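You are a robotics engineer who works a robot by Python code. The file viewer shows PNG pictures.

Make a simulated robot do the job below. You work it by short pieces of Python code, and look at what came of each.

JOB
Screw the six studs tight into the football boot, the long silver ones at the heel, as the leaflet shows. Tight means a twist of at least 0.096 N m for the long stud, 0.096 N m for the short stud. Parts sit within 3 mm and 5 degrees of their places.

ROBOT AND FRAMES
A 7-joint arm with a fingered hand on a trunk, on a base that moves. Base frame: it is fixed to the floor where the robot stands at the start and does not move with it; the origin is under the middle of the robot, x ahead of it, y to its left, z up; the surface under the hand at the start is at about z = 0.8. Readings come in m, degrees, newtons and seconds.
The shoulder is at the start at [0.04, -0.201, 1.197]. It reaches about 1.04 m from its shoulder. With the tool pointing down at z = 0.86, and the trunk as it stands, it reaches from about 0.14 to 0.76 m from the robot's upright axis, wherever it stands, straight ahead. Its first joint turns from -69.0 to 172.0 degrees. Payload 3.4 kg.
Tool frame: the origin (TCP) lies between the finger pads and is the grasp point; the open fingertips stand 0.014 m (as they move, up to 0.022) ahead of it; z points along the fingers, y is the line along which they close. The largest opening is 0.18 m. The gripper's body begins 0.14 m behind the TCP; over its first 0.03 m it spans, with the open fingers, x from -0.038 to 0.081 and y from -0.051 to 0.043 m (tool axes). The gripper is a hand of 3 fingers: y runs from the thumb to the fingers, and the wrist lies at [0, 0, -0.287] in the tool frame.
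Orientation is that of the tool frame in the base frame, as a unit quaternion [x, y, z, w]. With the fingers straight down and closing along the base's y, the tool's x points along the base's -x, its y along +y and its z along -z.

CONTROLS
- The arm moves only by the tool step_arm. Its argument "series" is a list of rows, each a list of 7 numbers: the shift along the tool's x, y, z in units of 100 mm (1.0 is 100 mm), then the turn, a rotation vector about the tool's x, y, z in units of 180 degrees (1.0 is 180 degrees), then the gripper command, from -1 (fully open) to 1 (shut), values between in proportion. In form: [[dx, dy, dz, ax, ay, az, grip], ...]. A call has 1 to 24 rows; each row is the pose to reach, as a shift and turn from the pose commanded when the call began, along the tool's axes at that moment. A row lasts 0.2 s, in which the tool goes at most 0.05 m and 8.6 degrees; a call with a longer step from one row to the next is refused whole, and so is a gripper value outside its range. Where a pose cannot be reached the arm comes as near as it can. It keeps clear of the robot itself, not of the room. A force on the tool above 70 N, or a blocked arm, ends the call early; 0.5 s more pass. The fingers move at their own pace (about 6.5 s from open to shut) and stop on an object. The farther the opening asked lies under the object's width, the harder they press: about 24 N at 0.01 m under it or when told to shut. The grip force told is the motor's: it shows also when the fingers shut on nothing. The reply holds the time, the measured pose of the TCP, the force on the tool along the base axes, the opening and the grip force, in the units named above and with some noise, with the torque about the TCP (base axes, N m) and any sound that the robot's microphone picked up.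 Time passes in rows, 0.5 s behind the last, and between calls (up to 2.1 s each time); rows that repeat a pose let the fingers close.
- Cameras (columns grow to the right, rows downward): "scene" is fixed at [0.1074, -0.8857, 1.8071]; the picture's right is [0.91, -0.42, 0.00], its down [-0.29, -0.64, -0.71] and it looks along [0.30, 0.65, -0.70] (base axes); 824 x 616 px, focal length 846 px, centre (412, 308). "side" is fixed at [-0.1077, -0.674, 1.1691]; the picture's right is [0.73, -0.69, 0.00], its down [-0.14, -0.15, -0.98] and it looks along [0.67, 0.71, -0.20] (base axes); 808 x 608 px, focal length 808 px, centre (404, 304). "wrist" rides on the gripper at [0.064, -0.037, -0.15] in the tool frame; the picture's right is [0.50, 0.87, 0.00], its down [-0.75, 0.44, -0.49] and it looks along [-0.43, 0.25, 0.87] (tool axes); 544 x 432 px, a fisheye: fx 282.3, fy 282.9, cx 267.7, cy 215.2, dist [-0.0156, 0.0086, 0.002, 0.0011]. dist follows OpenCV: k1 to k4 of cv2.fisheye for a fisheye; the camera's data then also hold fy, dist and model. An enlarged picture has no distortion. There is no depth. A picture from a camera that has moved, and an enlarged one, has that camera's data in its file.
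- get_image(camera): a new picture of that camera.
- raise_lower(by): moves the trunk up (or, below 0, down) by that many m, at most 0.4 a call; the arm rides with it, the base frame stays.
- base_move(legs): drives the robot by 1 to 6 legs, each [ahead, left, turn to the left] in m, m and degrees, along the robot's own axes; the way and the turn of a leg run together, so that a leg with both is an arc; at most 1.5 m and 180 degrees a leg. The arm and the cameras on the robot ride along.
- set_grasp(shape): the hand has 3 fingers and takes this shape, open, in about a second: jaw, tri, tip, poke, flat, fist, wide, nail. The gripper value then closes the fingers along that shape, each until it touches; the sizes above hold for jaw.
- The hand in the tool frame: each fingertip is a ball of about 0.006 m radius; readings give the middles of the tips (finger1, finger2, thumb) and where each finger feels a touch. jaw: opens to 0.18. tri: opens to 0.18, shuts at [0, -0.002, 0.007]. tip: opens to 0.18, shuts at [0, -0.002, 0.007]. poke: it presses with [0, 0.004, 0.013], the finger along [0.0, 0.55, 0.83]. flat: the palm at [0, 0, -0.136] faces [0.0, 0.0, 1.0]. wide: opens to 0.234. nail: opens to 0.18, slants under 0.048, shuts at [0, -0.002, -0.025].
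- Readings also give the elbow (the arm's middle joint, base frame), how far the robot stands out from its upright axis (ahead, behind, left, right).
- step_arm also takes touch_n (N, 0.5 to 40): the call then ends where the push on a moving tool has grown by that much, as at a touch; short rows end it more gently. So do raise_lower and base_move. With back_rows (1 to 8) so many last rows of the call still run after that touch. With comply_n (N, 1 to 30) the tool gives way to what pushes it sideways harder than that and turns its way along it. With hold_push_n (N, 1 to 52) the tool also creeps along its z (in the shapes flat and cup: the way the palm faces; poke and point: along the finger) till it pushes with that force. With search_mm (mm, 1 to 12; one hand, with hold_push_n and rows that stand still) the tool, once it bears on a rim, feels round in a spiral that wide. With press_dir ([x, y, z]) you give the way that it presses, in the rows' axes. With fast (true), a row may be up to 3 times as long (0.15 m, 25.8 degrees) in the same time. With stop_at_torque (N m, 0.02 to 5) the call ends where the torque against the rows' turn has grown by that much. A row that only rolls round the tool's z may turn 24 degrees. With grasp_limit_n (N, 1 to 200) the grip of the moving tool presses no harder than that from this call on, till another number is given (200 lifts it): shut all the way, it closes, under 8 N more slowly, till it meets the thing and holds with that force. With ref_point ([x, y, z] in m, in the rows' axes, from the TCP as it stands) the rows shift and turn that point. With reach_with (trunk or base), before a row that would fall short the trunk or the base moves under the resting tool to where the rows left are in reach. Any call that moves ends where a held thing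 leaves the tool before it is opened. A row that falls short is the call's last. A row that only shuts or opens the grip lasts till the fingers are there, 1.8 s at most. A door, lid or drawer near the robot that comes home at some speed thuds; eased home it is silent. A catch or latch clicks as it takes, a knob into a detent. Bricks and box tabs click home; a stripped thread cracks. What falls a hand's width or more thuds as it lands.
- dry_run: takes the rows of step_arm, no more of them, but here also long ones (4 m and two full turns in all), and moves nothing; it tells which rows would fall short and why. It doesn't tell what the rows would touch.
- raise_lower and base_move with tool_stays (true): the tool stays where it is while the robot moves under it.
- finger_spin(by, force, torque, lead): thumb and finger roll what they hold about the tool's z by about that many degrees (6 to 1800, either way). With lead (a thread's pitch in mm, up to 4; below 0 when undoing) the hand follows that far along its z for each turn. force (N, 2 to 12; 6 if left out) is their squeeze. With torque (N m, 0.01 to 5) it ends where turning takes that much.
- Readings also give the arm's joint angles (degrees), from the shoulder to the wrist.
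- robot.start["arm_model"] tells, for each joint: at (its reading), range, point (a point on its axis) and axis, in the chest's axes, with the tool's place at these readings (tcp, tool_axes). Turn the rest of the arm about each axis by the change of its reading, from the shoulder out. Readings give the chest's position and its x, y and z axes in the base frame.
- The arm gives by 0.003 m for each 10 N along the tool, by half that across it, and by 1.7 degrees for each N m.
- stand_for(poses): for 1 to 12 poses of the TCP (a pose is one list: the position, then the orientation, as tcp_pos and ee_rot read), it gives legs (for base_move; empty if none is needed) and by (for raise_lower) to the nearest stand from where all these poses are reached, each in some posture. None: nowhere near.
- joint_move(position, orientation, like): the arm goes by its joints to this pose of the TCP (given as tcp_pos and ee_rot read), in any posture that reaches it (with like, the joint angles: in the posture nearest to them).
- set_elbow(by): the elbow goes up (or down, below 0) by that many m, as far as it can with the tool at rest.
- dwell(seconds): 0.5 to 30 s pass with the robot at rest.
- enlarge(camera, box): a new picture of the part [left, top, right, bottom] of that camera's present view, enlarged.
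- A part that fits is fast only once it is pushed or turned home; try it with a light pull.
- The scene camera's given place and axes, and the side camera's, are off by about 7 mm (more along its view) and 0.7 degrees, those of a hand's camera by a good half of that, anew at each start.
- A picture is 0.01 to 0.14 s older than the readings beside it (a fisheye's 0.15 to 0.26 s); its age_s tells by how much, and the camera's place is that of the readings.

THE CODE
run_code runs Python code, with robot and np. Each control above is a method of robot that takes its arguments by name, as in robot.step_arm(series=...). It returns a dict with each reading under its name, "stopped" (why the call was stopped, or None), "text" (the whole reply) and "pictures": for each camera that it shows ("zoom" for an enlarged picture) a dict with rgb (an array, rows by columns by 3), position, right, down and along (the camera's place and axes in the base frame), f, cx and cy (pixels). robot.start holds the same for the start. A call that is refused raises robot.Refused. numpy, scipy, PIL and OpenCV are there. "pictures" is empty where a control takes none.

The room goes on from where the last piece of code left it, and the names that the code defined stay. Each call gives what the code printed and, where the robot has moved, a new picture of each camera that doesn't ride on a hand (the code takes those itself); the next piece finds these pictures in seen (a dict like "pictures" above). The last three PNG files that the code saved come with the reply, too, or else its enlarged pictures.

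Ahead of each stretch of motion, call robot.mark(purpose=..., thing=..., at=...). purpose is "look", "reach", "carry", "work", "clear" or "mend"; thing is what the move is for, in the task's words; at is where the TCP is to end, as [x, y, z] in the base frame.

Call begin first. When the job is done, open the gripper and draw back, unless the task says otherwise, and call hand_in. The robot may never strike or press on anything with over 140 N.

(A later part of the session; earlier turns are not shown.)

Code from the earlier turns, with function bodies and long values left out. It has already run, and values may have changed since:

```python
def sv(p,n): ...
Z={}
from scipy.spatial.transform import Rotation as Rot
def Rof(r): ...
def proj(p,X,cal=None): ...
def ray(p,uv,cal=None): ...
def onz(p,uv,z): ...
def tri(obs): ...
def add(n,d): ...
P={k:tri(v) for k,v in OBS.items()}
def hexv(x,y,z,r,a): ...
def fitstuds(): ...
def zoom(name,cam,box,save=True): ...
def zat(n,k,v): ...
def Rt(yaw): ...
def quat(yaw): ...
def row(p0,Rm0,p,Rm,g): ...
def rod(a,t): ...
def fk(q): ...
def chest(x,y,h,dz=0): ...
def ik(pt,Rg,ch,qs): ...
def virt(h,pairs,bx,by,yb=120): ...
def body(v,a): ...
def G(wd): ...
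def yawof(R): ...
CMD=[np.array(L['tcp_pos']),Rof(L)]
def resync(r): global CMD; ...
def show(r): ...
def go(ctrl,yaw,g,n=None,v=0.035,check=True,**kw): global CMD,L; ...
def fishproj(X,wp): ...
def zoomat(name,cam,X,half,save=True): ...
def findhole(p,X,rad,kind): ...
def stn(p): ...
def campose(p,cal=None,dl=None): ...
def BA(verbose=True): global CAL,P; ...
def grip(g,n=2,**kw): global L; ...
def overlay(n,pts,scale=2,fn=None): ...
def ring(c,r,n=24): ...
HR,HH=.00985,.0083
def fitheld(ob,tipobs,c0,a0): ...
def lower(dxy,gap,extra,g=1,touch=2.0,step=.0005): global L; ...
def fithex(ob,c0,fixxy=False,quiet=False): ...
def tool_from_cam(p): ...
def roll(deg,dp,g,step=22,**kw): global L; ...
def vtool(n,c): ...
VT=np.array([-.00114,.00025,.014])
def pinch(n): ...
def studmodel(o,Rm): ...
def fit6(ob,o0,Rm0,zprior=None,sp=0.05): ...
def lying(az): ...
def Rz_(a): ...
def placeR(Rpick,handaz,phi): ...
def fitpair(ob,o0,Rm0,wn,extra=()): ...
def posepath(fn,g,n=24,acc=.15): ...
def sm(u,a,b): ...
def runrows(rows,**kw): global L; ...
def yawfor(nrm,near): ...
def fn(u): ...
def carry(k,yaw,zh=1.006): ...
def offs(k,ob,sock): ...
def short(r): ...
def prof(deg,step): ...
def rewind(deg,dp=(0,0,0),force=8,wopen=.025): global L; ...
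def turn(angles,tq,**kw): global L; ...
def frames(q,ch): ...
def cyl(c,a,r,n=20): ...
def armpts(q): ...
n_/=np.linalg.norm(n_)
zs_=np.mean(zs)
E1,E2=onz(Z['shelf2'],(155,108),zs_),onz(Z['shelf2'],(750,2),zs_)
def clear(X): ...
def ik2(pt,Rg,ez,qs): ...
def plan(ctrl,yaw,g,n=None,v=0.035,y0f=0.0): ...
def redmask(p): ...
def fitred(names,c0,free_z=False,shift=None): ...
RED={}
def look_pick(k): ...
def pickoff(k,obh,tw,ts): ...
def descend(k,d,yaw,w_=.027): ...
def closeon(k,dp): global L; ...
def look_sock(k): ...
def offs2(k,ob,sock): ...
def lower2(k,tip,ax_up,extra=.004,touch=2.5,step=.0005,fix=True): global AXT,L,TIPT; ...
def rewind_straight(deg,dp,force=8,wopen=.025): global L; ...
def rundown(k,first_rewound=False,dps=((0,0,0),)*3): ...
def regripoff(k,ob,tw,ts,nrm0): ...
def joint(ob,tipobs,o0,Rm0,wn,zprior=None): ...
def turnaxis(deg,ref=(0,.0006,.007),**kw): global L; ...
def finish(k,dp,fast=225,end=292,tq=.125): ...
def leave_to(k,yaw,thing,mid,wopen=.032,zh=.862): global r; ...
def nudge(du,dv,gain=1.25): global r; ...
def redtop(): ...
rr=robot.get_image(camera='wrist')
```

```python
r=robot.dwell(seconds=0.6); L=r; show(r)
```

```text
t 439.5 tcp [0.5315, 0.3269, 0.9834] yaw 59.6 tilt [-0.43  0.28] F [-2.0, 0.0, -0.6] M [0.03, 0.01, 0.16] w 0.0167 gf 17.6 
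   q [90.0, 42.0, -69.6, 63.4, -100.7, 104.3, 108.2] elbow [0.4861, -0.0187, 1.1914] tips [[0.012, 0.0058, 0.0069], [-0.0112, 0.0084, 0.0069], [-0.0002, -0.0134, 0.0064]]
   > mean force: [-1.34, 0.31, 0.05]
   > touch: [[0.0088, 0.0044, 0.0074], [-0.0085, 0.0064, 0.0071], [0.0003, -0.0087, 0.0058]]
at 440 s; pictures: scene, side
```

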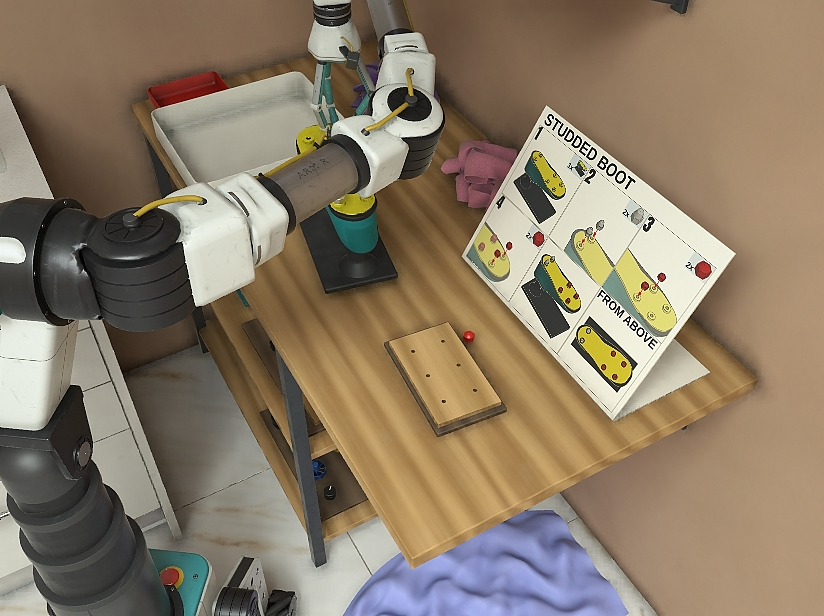

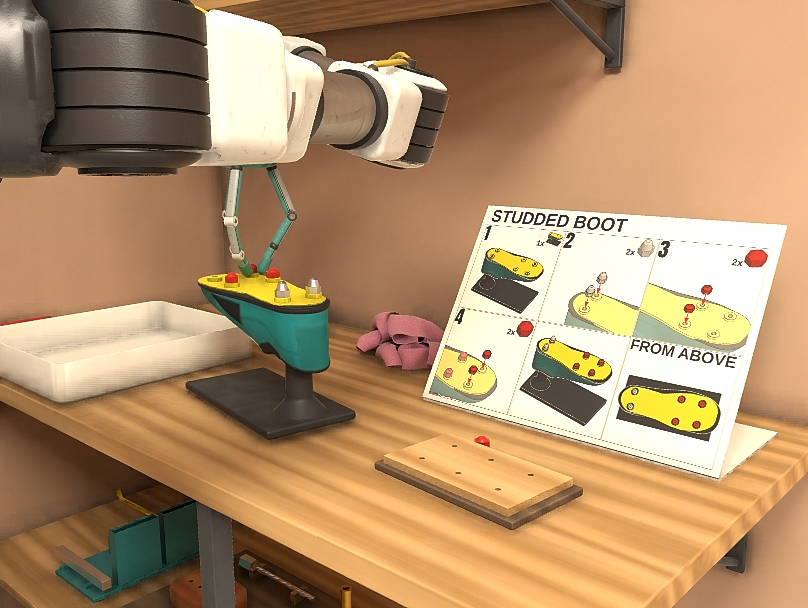

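```python
c=RED['RD'][0]; print(RED)
zoomat('a1','scene',np.array([.55,-.10,.815]),66); zoomat('a2','side',np.array([.53,-.10,.815]),90); zoomat('a3','scene',c+[0,0,.006],24)
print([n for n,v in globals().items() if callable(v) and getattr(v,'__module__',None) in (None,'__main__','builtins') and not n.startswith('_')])
```

```text
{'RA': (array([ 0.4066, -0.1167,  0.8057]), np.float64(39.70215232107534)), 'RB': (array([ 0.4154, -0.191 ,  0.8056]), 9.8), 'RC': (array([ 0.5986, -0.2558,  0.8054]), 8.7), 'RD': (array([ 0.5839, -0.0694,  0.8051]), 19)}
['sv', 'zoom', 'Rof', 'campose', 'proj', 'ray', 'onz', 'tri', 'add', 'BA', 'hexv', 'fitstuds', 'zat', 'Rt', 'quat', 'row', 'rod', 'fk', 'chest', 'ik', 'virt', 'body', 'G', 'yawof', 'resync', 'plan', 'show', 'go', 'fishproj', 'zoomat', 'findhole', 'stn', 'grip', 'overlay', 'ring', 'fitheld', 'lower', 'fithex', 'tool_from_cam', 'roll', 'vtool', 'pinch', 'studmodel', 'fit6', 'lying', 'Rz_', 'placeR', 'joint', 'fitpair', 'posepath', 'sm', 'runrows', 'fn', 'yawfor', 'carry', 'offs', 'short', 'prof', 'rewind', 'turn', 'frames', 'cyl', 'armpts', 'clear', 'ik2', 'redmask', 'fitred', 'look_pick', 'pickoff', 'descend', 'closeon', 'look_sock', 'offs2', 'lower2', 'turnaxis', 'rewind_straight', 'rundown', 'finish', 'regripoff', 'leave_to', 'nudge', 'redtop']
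at 440 s; pictures: a1.png, a2.png, a3.png
```

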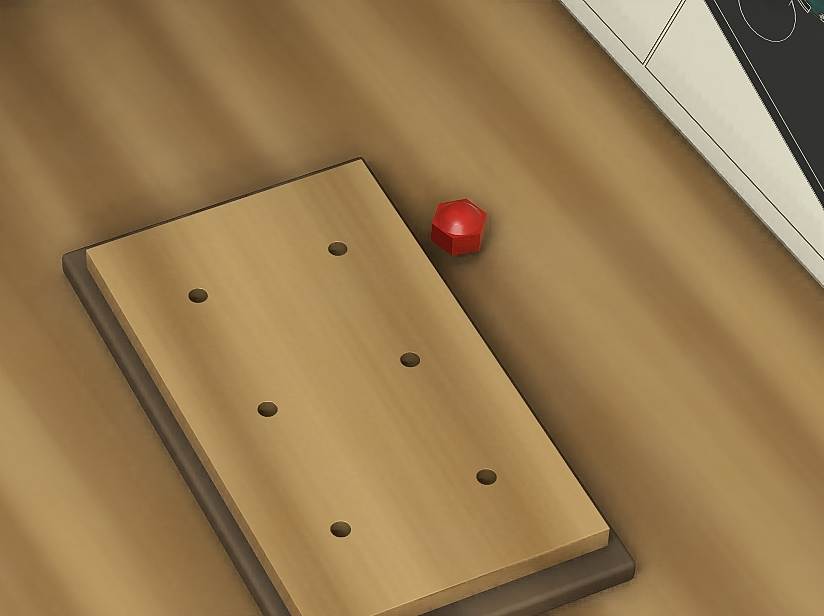

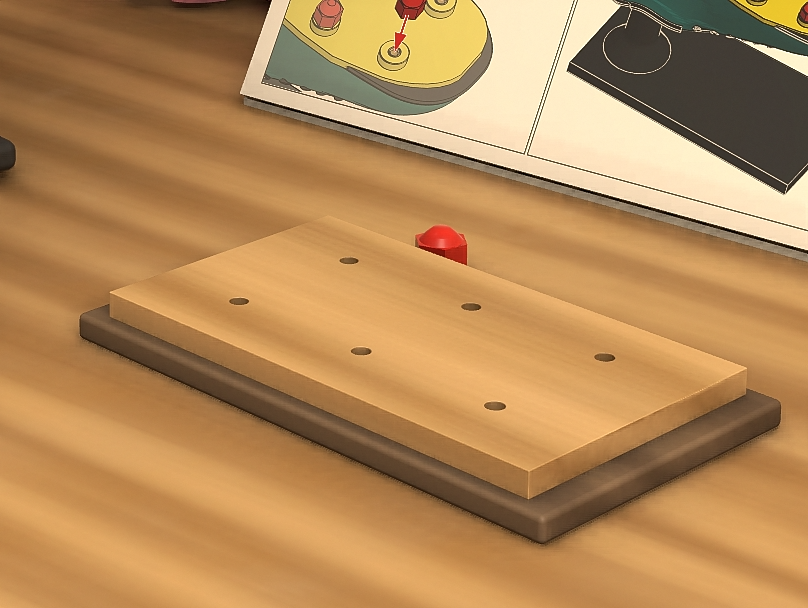

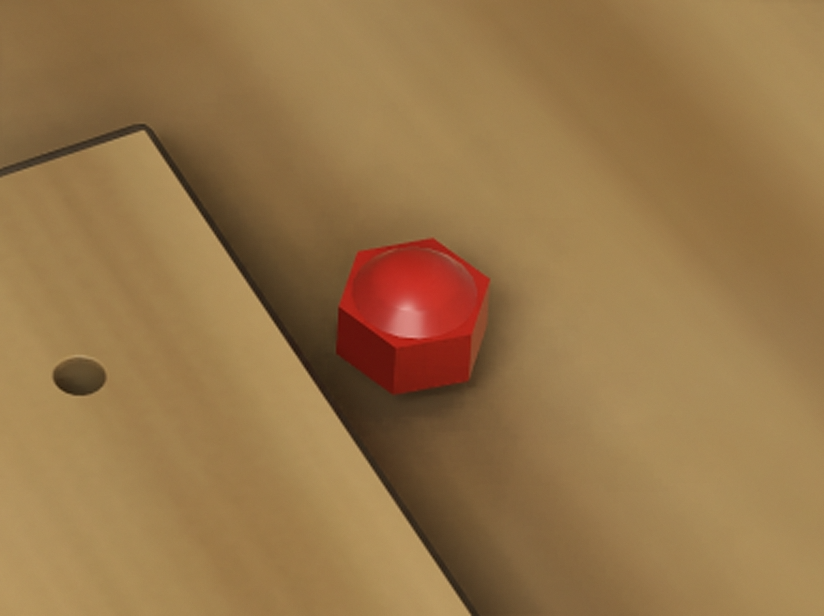

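```python
C1=tri([('a1',(362,160)),('a2',(330,214.5))]); C2=tri([('a1',(609.5,529)),('a2',(747,367))]); C3=tri([('a1',(86.5,250.5)),('a2',(109.5,291.5))])
print(C1,C2,C3,onz(Z['a3'],(145,129),.8185), onz(Z['a3'],(470,612),.8185), onz(Z['a3'],(79.5,375.5),.8185))
cD,nD=fitred(['a3'],RED['RD'][0])
e=(C2-C1); e[2]=0; e/=np.linalg.norm(e); nb=np.array([-e[1],e[0],0]); print('edge normal',np.degrees(np.arctan2(nb[1],nb[0])),'dist',(cD-onz(Z['a3'],(145,129),.8185))@nb)
print('base corner',tri([('a1',(634,566)),('a2',(780,400))]))
# finger shape from the side camera
zoomat('sh','side',P['T2']+[0,0,.008],18)
```

```text
[ 0.5639 -0.0349  0.819 ] [ 0.5614 -0.2136  0.8188] [ 0.4604 -0.033   0.8189] [ 0.5643 -0.034   0.8185] [ 0.5631 -0.1233  0.8185] [ 0.5379 -0.0683  0.8185]
['a3'] [ 0.584  -0.0695  0.8051] d [ 0.1  -0.04 -0.  ] normal 20.1 rms 2.9
edge normal -0.8296182488418749 dist 0.020229018765213463
base corner [ 0.565  -0.2238  0.81  ]
at 440 s; pictures: sh.png
```

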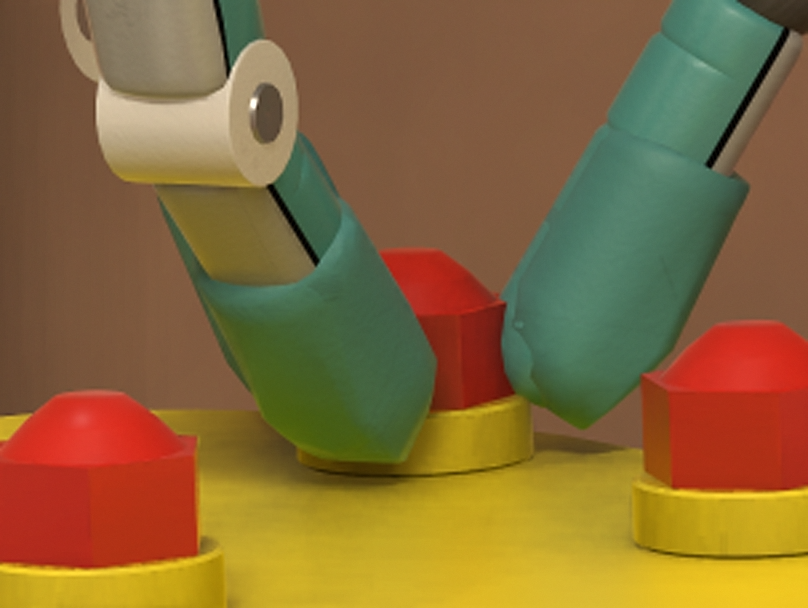

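```python
print('leaflet foot',onz(Z['a1'],(559,0),.8),onz(Z['a1'],(824,287),.8))
print('lower tier',onz(Z['a3'],(153,128),.809),onz(Z['a3'],(478,612),.809))
print('leaflet top',tri([('sc0',(547,106)),('si0',(488,206))]),tri([('sc0',(735,254)),('si0',(787,225))]))
```

```text
leaflet foot [0.675  0.0236 0.8   ] [ 0.688  -0.1401  0.8   ]
lower tier [ 0.5697 -0.0261  0.809 ] [ 0.5683 -0.1164  0.809 ]
leaflet top [0.816  0.1252 1.0632] [ 0.8465 -0.2947  1.0649]
at 440 s; pictures: none, as the robot has not moved
```

```python
RED['RD']=(cD,nD)
resync(L); px,py=CMD[0][:2]; x,y=cD[:2]
mid=[[.55,.27,1.012],[.585,.15,.995]]
ctrl=[[px,py,.996],[px,py,1.012]]+mid+[[x,y,.96],[x,y,.862]]
rows,end,ps=plan(ctrl,212,G(.027),24)
print(robot.dry_run(series=rows)['text'])
q=np.array(L['joint angles'],float)
for p_,rw in zip(ps,rows):
    Rg=CMD[1]@Rot.from_rotvec(np.array(rw[3:6])*np.pi).as_matrix()
    out=[]
    for ez in (1.19,1.24):
        q1,e_,el=ik2(p_,Rg,ez,q); out.append((round(clear(armpts(q1))[0],3),round(e_,2)))
    q=q1
    print(p_,round(yawof(Rg)%360),out)
```

```text
every row is in reach
fingertips at the last pose, as now bent (base frame): [[0.598, -0.068, 0.856], [0.579, -0.082, 0.856], [0.577, -0.058, 0.857]]
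[0.5315 0.3269 0.9859] 60 [(np.float64(0.047), np.float64(0.0)), (np.float64(0.047), np.float64(0.0))]
[0.5315 0.3269 0.9932] 63 [(np.float64(0.04), np.float64(0.0)), (np.float64(0.04), np.float64(0.0))]
[0.5315 0.3268 1.0047] 69 [(np.float64(0.029), np.float64(0.0)), (np.float64(0.029), np.float64(0.0))]
[0.5356 0.3143 1.0111] 76 [(np.float64(0.022), np.float64(0.0)), (np.float64(0.022), np.float64(0.0))]
[0.5414 0.2964 1.012 ] 83 [(np.float64(0.021), np.float64(0.0)), (np.float64(0.021), np.float64(0.0))]
[0.548  0.2755 1.011 ] 90 [(np.float64(0.022), np.float64(0.0)), (np.float64(0.022), np.float64(0.0))]
[0.555  0.2522 1.0089] 98 [(np.float64(0.021), np.float64(0.0)), (np.float64(0.021), np.float64(0.0))]
[0.5626 0.2268 1.0058] 105 [(np.float64(0.02), np.float64(0.0)), (np.float64(0.02), np.float64(0.0))]
[0.5703 0.1998 1.002 ] 112 [(np.float64(0.022), np.float64(0.0)), (np.float64(0.022), np.float64(0.0))]
[0.5761 0.171  0.9978] 119 [(np.float64(0.026), np.float64(0.0)), (np.float64(0.026), np.float64(0.0))]
[0.5801 0.1411 0.9933] 126 [(np.float64(0.03), np.float64(0.0)), (np.float64(0.03), np.float64(0.0))]
[0.5827 0.1107 0.9886] 133 [(np.float64(0.035), np.float64(0.0)), (np.float64(0.035), np.float64(0.0))]
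[0.584  0.0801 0.9838] 140 [(np.float64(0.04), np.float64(0.0)), (np.float64(0.04), np.float64(0.0))]
[0.5845 0.05   0.9791] 148 [(np.float64(0.045), np.float64(0.0)), (np.float64(0.045), np.float64(0.0))]
[0.5844 0.0209 0.9736] 155 [(np.float64(0.05), np.float64(0.0)), (np.float64(0.05), np.float64(0.01))]
[ 0.5843 -0.006   0.9645] 162 [(np.float64(0.06), np.float64(0.0)), (np.float64(0.06), np.float64(0.0))]
[ 0.5842 -0.029   0.9513] 169 [(np.float64(0.073), np.float64(0.0)), (np.float64(0.073), np.float64(0.0))]
[ 0.5841 -0.0468  0.9345] 176 [(np.float64(0.09), np.float64(0.0)), (np.float64(0.09), np.float64(0.0))]
[ 0.5841 -0.0584  0.9161] 183 [(np.float64(0.11), np.float64(0.0)), (np.float64(0.11), np.float64(0.0))]
[ 0.584  -0.065   0.8984] 191 [(np.float64(0.128), np.float64(0.0)), (np.float64(0.128), np.float64(0.0))]
[ 0.584  -0.0681  0.8833] 198 [(np.float64(0.144), np.float64(0.0)), (np.float64(0.144), np.float64(0.0))]
[ 0.584  -0.0692  0.8718] 205 [(np.float64(0.155), np.float64(0.0)), (np.float64(0.155), np.float64(0.0))]
[ 0.584  -0.0695  0.8645] 210 [(np.float64(0.162), np.float64(0.0)), (np.float64(0.162), np.float64(0.0))]
[ 0.584  -0.0695  0.862 ] 212 [(np.float64(0.165), np.float64(0.0)), (np.float64(0.165), np.float64(0.0))]
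at 440 s; pictures: scene, side
```

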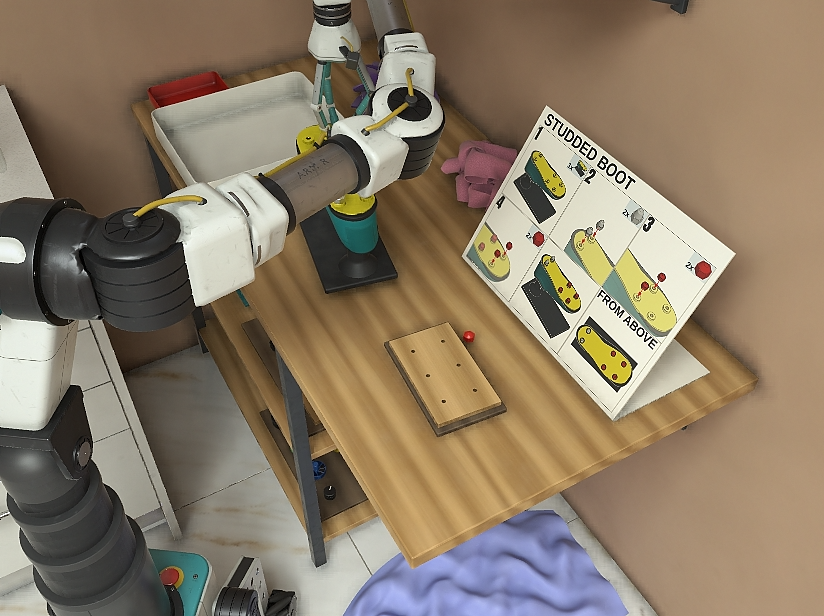

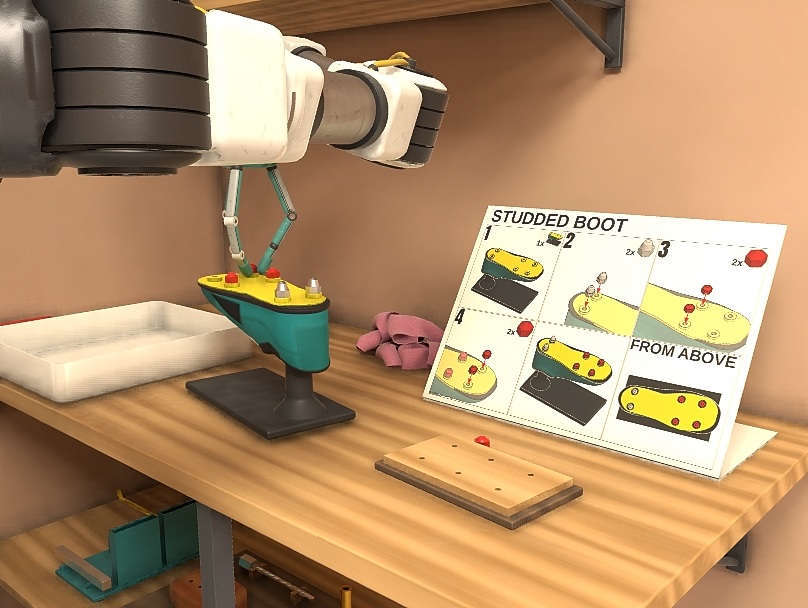

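```python
B0=tri([('sc0',(679,13)),('si0',(613,71))]); print('bracket foot',B0,E2,n_,zs_)
ey=np.array([-n_[1],n_[0],0])
for uv in [(551,0),(607,54)]:
    o,d=ray(Z['si0'],uv); print(o+d*((B0-o)@ey)/(d@ey))
mid=[[.545,.27,1.011],[.575,.16,.985],[.58,.04,.93]]
ctrl=[[px,py,.996],[px,py,1.011]]+mid+[[x,y,.90],[x,y,.862]]
rows,end,ps=plan(ctrl,212,G(.027),24)
q=np.array(L['joint angles'],float)
for p_,rw in zip(ps,rows):
    Rg=CMD[1]@Rot.from_rotvec(np.array(rw[3:6])*np.pi).as_matrix()
    q,e_,el=ik2(p_,Rg,1.2,q); X=armpts(q)
    print(p_,round(yawof(Rg)%360),round(clear(X)[0],3),X.max(0))
```

```text
bracket foot [ 0.9276 -0.0059  1.2544] [0.5992 0.3819 1.3597] [ 0.997   0.0775 -0.    ] 1.3596637796457103
[ 0.7591 -0.0189  1.3306]
[ 0.9068 -0.0075  1.2763]
[0.5315 0.3269 0.9858] 60 0.048 [0.6353 0.383  1.3231]
[0.5315 0.3269 0.9926] 63 0.041 [0.6353 0.3831 1.33  ]
[0.5315 0.3269 1.0035] 69 0.03 [0.6355 0.3834 1.3409]
[0.5342 0.3153 1.01  ] 76 0.023 [0.6382 0.3719 1.3474]
[0.5384 0.298  1.011 ] 83 0.022 [0.6422 0.3547 1.3483]
[0.5433 0.278  1.0097] 90 0.024 [0.6471 0.3347 1.3471]
[0.549  0.2559 1.0065] 98 0.027 [0.6528 0.3128 1.3438]
[0.5554 0.232  1.0018] 105 0.027 [0.6592 0.2893 1.3392]
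[0.5622 0.2068 0.996 ] 112 0.03 [0.6661 0.2645 1.3333]
[0.5681 0.1805 0.9886] 119 0.036 [0.6722 0.2387 1.3259]
[0.5726 0.1536 0.9795] 126 0.045 [0.6768 0.2123 1.3168]
[0.5758 0.1265 0.969 ] 133 0.055 [0.68   0.1858 1.3063]
[0.5775 0.0998 0.9574] 140 0.066 [0.6818 0.1596 1.2946]
[0.5786 0.0735 0.9458] 148 0.078 [0.6829 0.1339 1.2831]
[0.5796 0.0475 0.9354] 155 0.088 [0.6839 0.1085 1.2726]
[0.5806 0.0223 0.9264] 162 0.098 [0.6848 0.084  1.2636]
[ 0.5815 -0.0016  0.9188] 169 0.105 [0.6855 0.0606 1.2567]
[ 0.5823 -0.0237  0.9123] 176 0.112 [0.686 0.039 1.255]
[ 0.583  -0.0426  0.904 ] 183 0.12 [0.6863 0.0205 1.2527]
[ 0.5835 -0.0568  0.8933] 191 0.132 [0.6864 0.0065 1.2497]
[ 0.5839 -0.0652  0.8815] 198 0.145 [ 0.6864 -0.0018  1.2463]
[ 0.584  -0.0686  0.8712] 205 0.155 [ 0.6863 -0.0053  1.2433]
[ 0.584  -0.0694  0.8644] 210 0.162 [ 0.6862 -0.0061  1.2413]
[ 0.584  -0.0695  0.862 ] 212 0.165 [ 0.6862 -0.0062  1.2406]
at 440 s; pictures: none, as the robot has not moved
```

```python
leave_to('RD',212,'last short red stud',[[.545,.27,1.011],[.575,.16,.985],[.58,.04,.93]],wopen=.027,zh=.858) if False else None
robot.mark(purpose='clear',thing='short red stud in the sole',at=[float(v) for v in L['tcp_pos']])
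r=grip(G(.027),n=1); resync(L); px,py=CMD[0][:2]
robot.mark(purpose='reach',thing='last short red stud',at=[float(x),float(y),0.8185])
r=go([[px,py,.996],[px,py,1.011]]+mid+[[x,y,.90],[x,y,.858]],212,G(.027),n=24); look_pick('RD'); zoomat('cp','scene',cD+[0,0,.025],36)
```

```text
t 440.9 tcp [0.5318, 0.327, 0.9839] yaw 59.3 tilt [-0.21  0.14] F [0.2, -0.9, -0.2] M [0.0, -0.02, 0.0] w 0.0265 gf 0.1 
   q [90.0, 41.9, -69.7, 63.3, -100.8, 104.3, 108.4] elbow [0.4837, -0.0197, 1.1878] tips [[0.017, 0.0096, 0.007], [-0.0167, 0.0103, 0.0073], [0.0001, -0.0194, 0.0071]]
   > mean force: [-0.55, -0.02, -0.42]
   > joints allow a turn about the tool's z of: [60.0, -280.0]
t 446.3 tcp [0.5849, -0.0703, 0.8569] yaw -147.8 tilt [0. 0.] F [-0.1, 0.7, 0.3] M [0.01, 0.0, -0.01] w 0.0263 gf 0.0 
   q [73.6, 100.1, -81.1, 102.0, -89.3, 78.5, -61.8] elbow [0.433, -0.3872, 1.218] tips [[0.0171, 0.0109, 0.0068], [-0.0167, 0.0103, 0.0073], [0.0001, -0.0194, 0.0071]]
   > joints allow a turn about the tool's z of: [230.0, -110.0]
at 446 s; pictures: scene, side, wp.png, sp.png, cp.png
```

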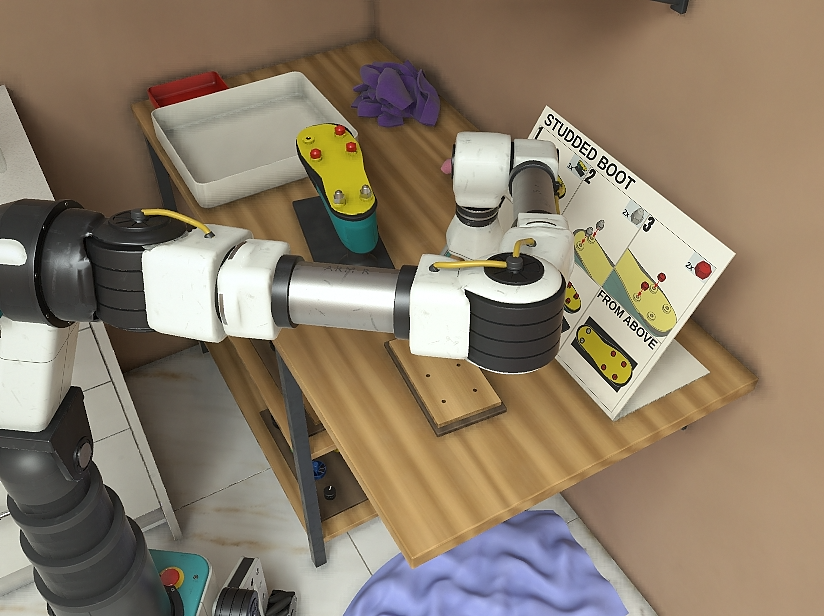

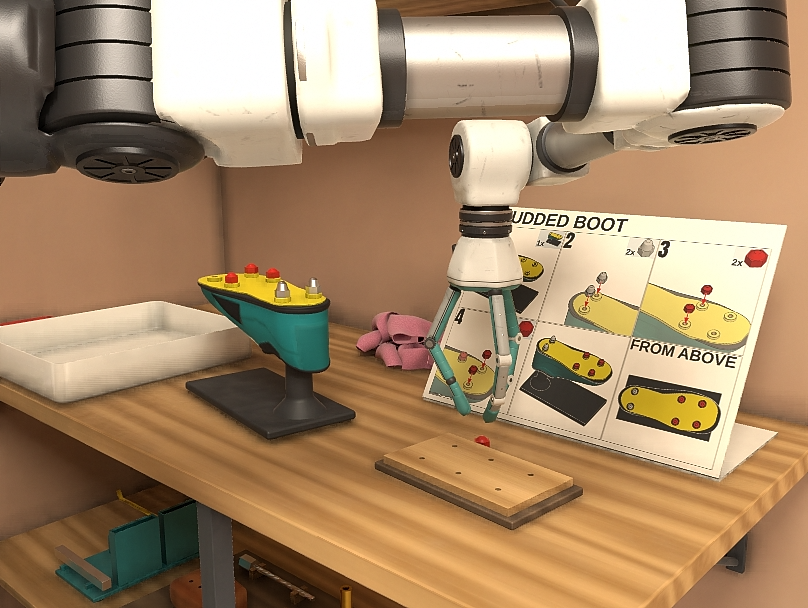

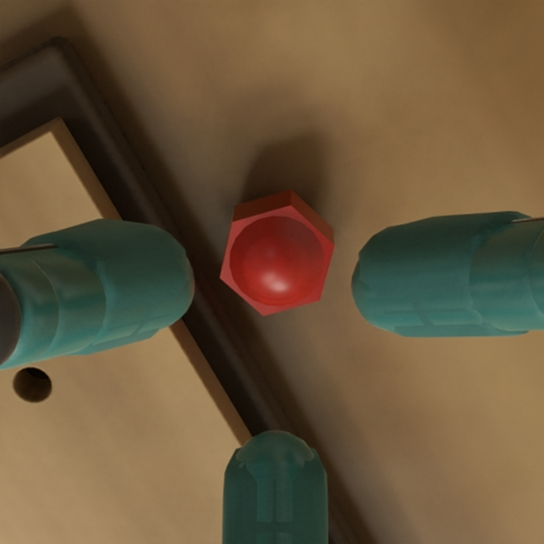

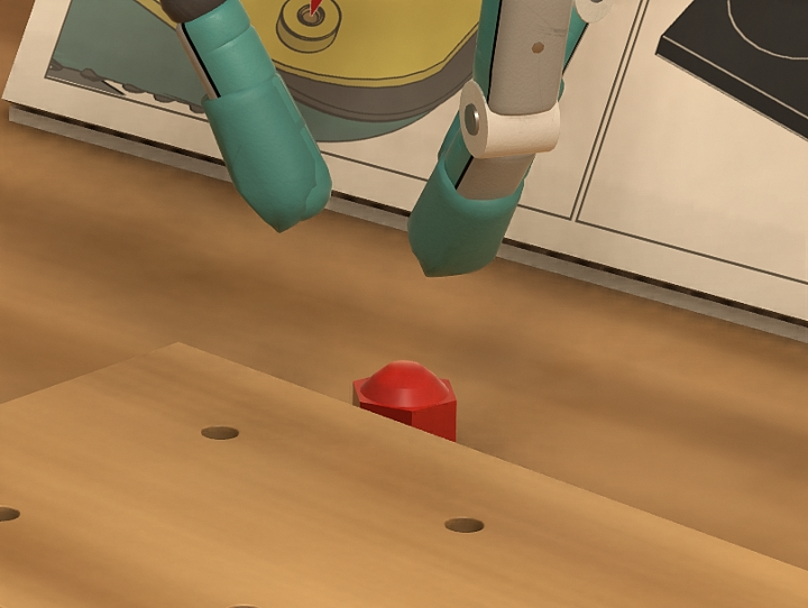

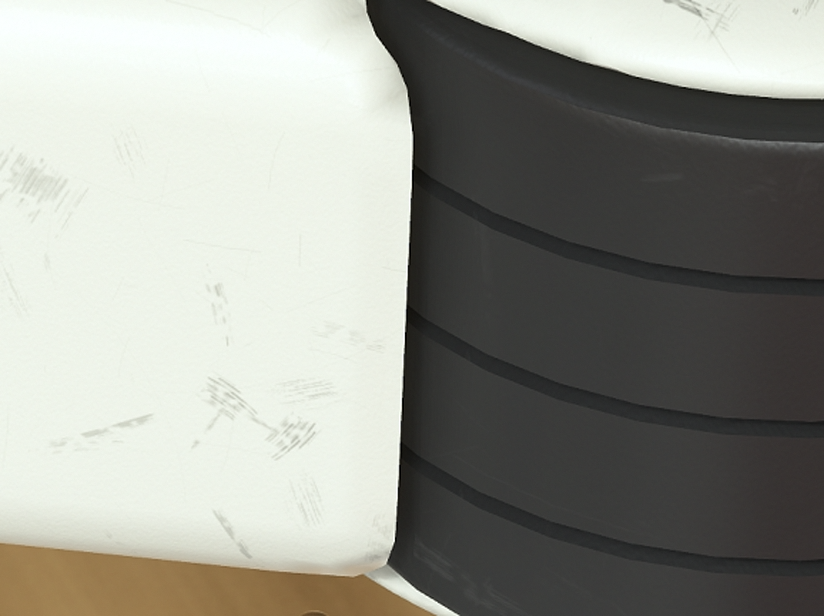

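```python
ob=[('wp','t',[(233,222),(291,205),(334,244),(320,299),(263,316),(219,277)]),('wp','b',[(234,206),(290,190),(332,228)]),('sp','t',[(353,381),(360,402),(412,411),(456,400),(450,379)])]
d=pickoff('RD',ob,[(397,279),(274,476),(150,279)],[None,(443,230),(298,186)])
print(VT)
```

```text
rms 0.703352595721944 station [0.4409 3.3006 0.7653] tips-reading [-0.356   1.7528 -0.143 ]
[ -0.1566  -0.7486 -44.4325] [ -0.9886  -1.2076 -39.2433] [ -0.8891   0.8262 -51.7879] normal 18.75183129529453
[-0.0006 -0.001  -0.0388]
[-0.0011  0.0003  0.014 ]
at 446 s; pictures: none, as the robot has not moved
```

```python
descend('RD',d+[.0002,0,.010],212,w_=.0235)
```

```text
t 448.7 tcp [0.5841, -0.0702, 0.8297] yaw -148.0 tilt [0. 0.] F [-0.1, 0.2, 0.3] M [0.02, -0.02, -0.03] w 0.024 gf 0.0 
   q [71.4, 99.3, -83.3, 101.3, -90.0, 74.3, -61.6] elbow [0.4385, -0.3823, 1.2154] tips [[0.0156, 0.0093, 0.0072], [-0.0148, 0.0086, 0.007], [-0.0009, -0.0174, 0.0073]]
   > joints allow a turn about the tool's z of: [230.0, -110.0]
at 449 s; pictures: scene, side, wp.png, sp.png
```

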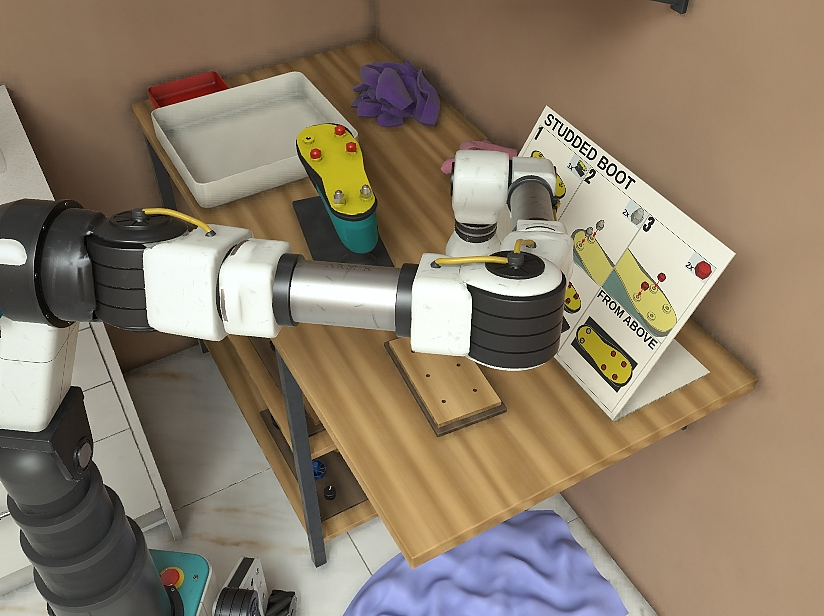

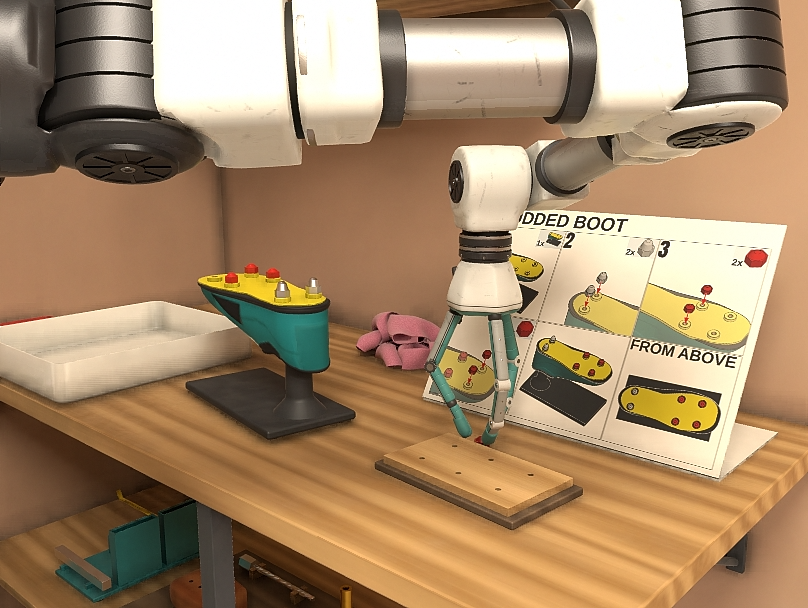

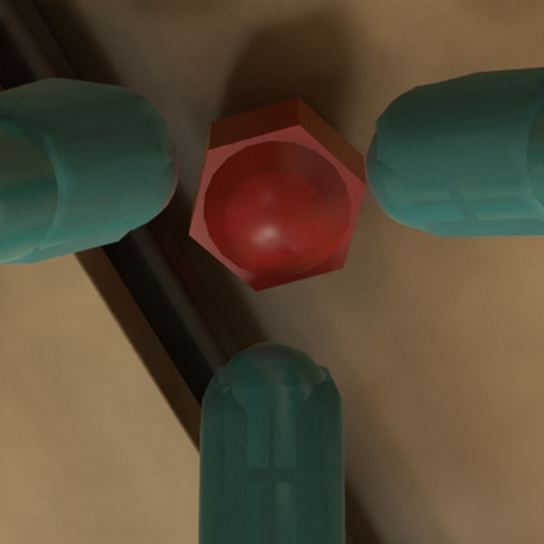

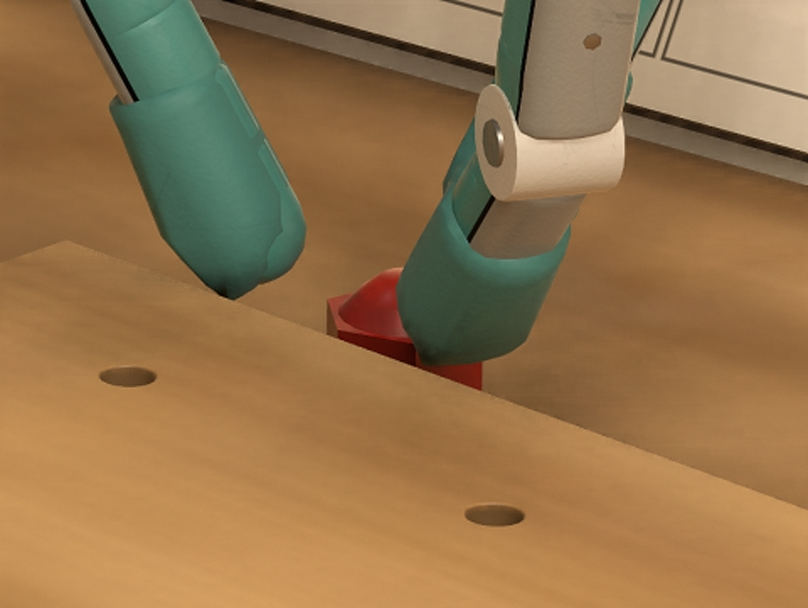

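```python
ob=[('wp','t',[(208,150),(299,124),(365,186),(344,266),(256,291),(189,234)]),('wp','b',[(210,122),(299,97),(363,157)]),('sp','t',[(327,299),(338,332),(415,344)])]
d=pickoff('RD',ob,[(425,168),(272,402),(119,168)],[None,(449,298),(256,235)])
X=onz(Z['wp'],(277,208.5),cD[2]+HH)
for dz in (.010,.011,.012):
    print(dz,proj(Z['wp'],X+[0,0,dz]),proj(Z['wp'],X+[-d[0],-d[1],dz]))
print(CMD[0],L['tcp_pos'])
```

```text
rms 0.8050537063348714 station [-0.7197  3.3918  1.0703] tips-reading [-0.6511  0.6102 -0.4547]
[  0.8382   0.2675 -16.9906] [ -0.4907  -0.43   -12.1648] [ -0.0891   0.7262 -24.5879] normal 18.728206817961777
[ 0.0002 -0.0001 -0.0115]
0.01 [276.6256 247.7397] [274.7181 247.8259]
0.011 [276.586  251.8903] [274.6685 251.9768]
0.012 [276.546  256.0847] [274.6184 256.1716]
[ 0.5845 -0.0713  0.8281] [0.5841, -0.0702, 0.8297]
at 449 s; pictures: none, as the robot has not moved
```

```python
resync(L); r=go([CMD[0]+[.00035,.00066,-.005],CMD[0]+[.00035,.00066,-.0115]],CMD[1],G(.0235),n=5,touch_n=3.0)
print(redtop()); zoomat('sp','side',cD+[0,0,.01],30)
```

```text
t 450.2 tcp [0.5857, -0.0685, 0.8168] yaw -148.0 tilt [0.08 0.14] F [1.9, 0.3, 2.0] M [0.02, 0.01, -0.02] w 0.0237 gf 0.0 
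   q [70.5, 98.6, -84.1, 100.7, -90.2, 72.5, -61.4] elbow [0.4411, -0.3797, 1.2167] tips [[0.0156, 0.0093, 0.0072], [-0.0148, 0.0086, 0.007], [0.0001, -0.0159, 0.0072]]
   > touch: [-, -, [-0.0035, -0.0235, 0.0086]]
   > joints allow a turn about the tool's z of: [230.0, -110.0]
(np.float64(283.0), np.int64(265))
at 450 s; pictures: scene, side, wp.png, sp.png
```

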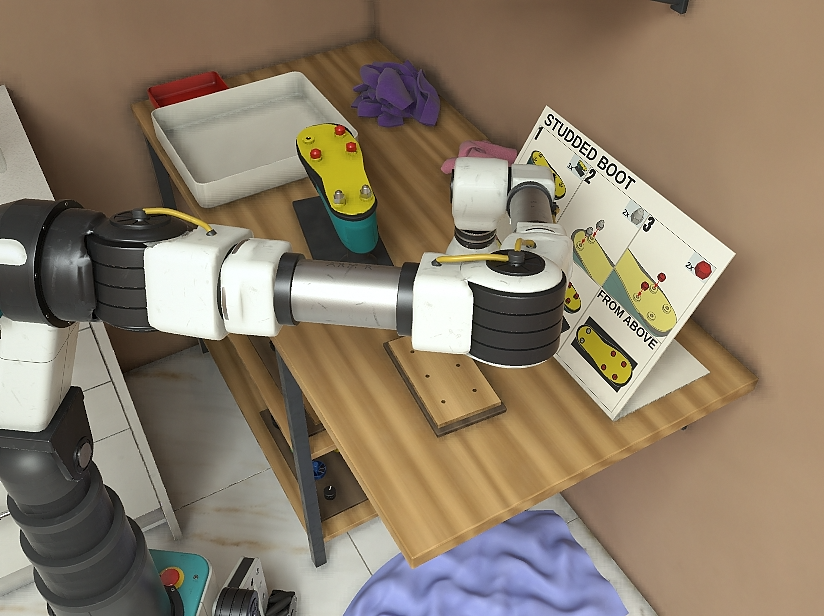

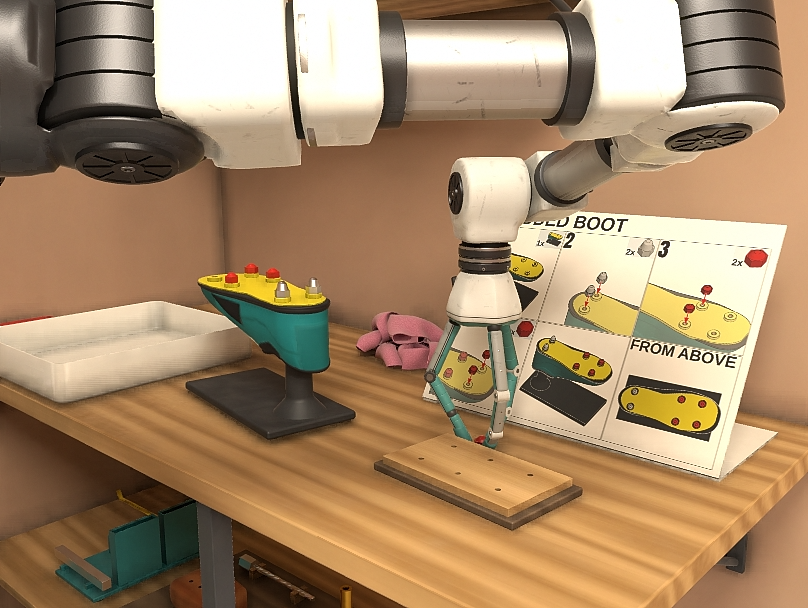

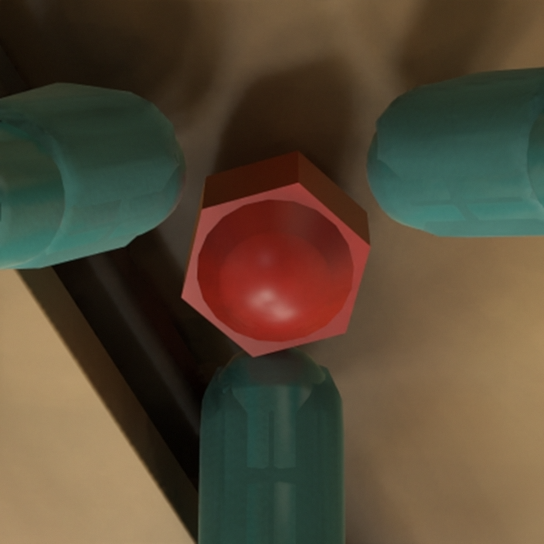

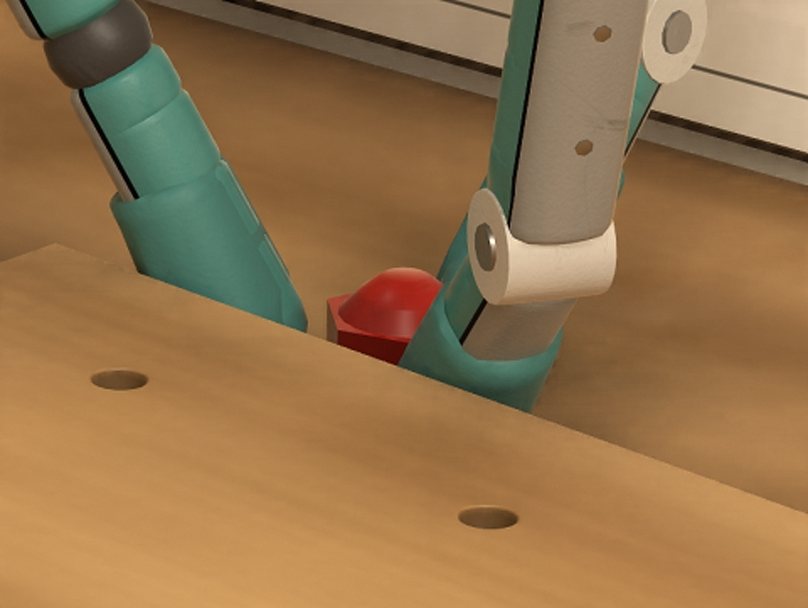

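```python
r=grip(1,grasp_limit_n=10)
zoom('wp','wrist',[220,150,310,240]); zoomat('sp','side',cD+[0,0,.01],30)
```

```text
t 451.4 tcp [0.5854, -0.0685, 0.8163] yaw -148.0 tilt [0. 0.] F [0.0, 0.3, 0.3] M [0.01, 0.01, -0.01] w 0.0165 gf 9.8 
   q [70.5, 98.6, -84.2, 100.8, -90.3, 72.5, -61.4] elbow [0.4411, -0.3797, 1.2167] tips [[0.012, 0.0086, 0.0068], [-0.012, 0.0072, 0.0069], [-0.0004, -0.0113, 0.0058]]
   > mean force: [0.12, -0.17, 0.11]
   > touch: [[0.0091, 0.0056, 0.0069], [-0.0083, 0.0049, 0.0073], [-0.0009, -0.0074, 0.0064]]
   > joints allow a turn about the tool's z of: [230.0, -110.0]
at 451 s; pictures: scene, side, wp.png, sp.png
```

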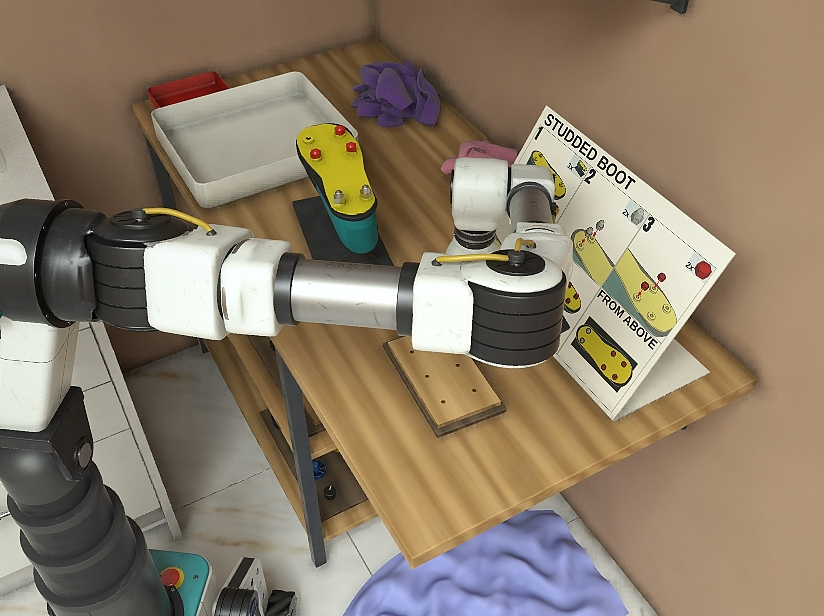

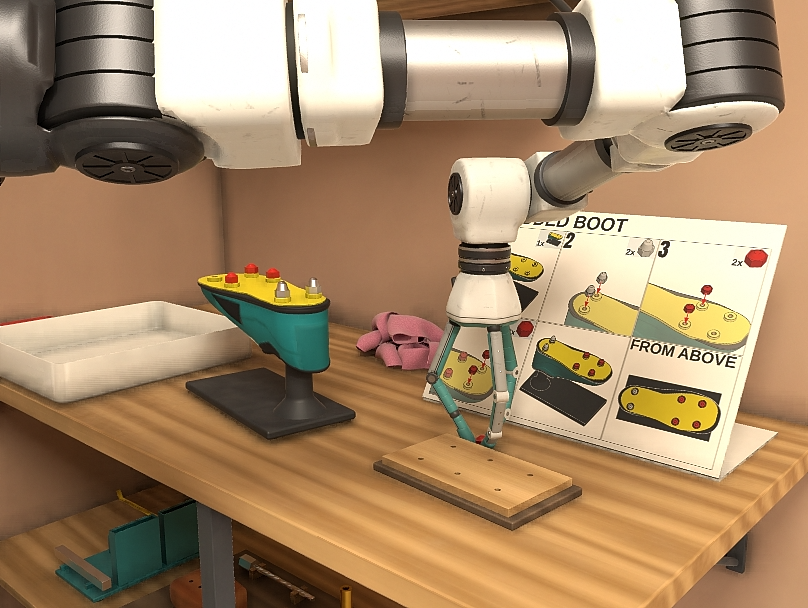

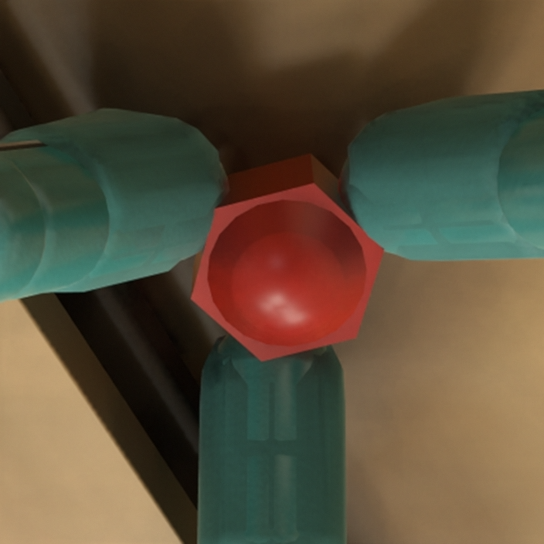

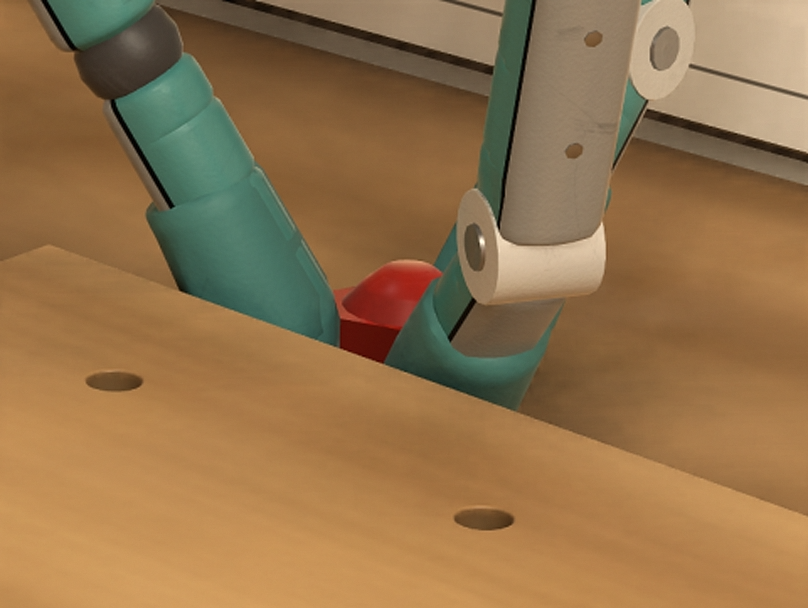

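```python
resync(L); x,y=CMD[0][:2]; tx,ty=P['T1'][0]+.0005,P['T1'][1]-.0012
robot.mark(purpose='carry',thing='last short red stud, to the toe of the boot',at=[float(tx),float(ty),0.987])
ctrl=[[x,y,.86],[x,y,.93],[.51,.02,1.018],[.478,.13,1.03],[tx,.29,1.028],[tx,ty,1.022],[tx,ty,1.002]]
print(plan(ctrl,300,1,24)[2])
r=go(ctrl,300,1,n=24); look_sock('T1')
```

```text
[[ 0.5854 -0.0685  0.8192]
 [ 0.5854 -0.0685  0.8277]
 [ 0.5854 -0.0685  0.8412]
 [ 0.5854 -0.0685  0.8592]
 [ 0.5854 -0.0685  0.8813]
 [ 0.5844 -0.0673  0.9067]
 [ 0.576  -0.0575  0.9321]
 [ 0.5625 -0.0416  0.9551]
 [ 0.5459 -0.0221  0.9761]
 [ 0.5286  0.0009  0.9953]
 [ 0.5125  0.0283  1.0112]
 [ 0.4988  0.0601  1.0216]
 [ 0.489   0.0945  1.0258]
 [ 0.4825  0.1295  1.028 ]
 [ 0.4787  0.1639  1.029 ]
 [ 0.4767  0.197   1.0291]
 [ 0.476   0.2281  1.0287]
 [ 0.4755  0.2567  1.0281]
 [ 0.4751  0.2822  1.0272]
 [ 0.4748  0.3042  1.0258]
 [ 0.4748  0.3218  1.0222]
 [ 0.4748  0.3314  1.0131]
 [ 0.4748  0.3335  1.0049]
 [ 0.4748  0.3336  1.002 ]]
t 456.7 tcp [0.4746, 0.3326, 1.0031] yaw -60.0 tilt [-0.08  0.31] F [0.4, 0.3, 0.9] M [0.0, 0.01, 0.03] w 0.0167 gf 9.8 
   q [94.2, 41.6, -75.7, 71.1, -94.8, 103.7, -122.8] elbow [0.4842, -0.0156, 1.2112] tips [[0.0113, 0.0069, 0.0069], [-0.012, 0.0072, 0.0069], [0.0, -0.0125, 0.0064]]
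   > touch: [[0.0095, 0.0054, 0.0061], [-0.0079, 0.0043, 0.0076], [0.0004, -0.0096, 0.0074]]
   > joints allow a turn about the tool's z of: [290.0, -40.0]
at 457 s; pictures: scene, side, wh.png, sh.png, ch.png
```

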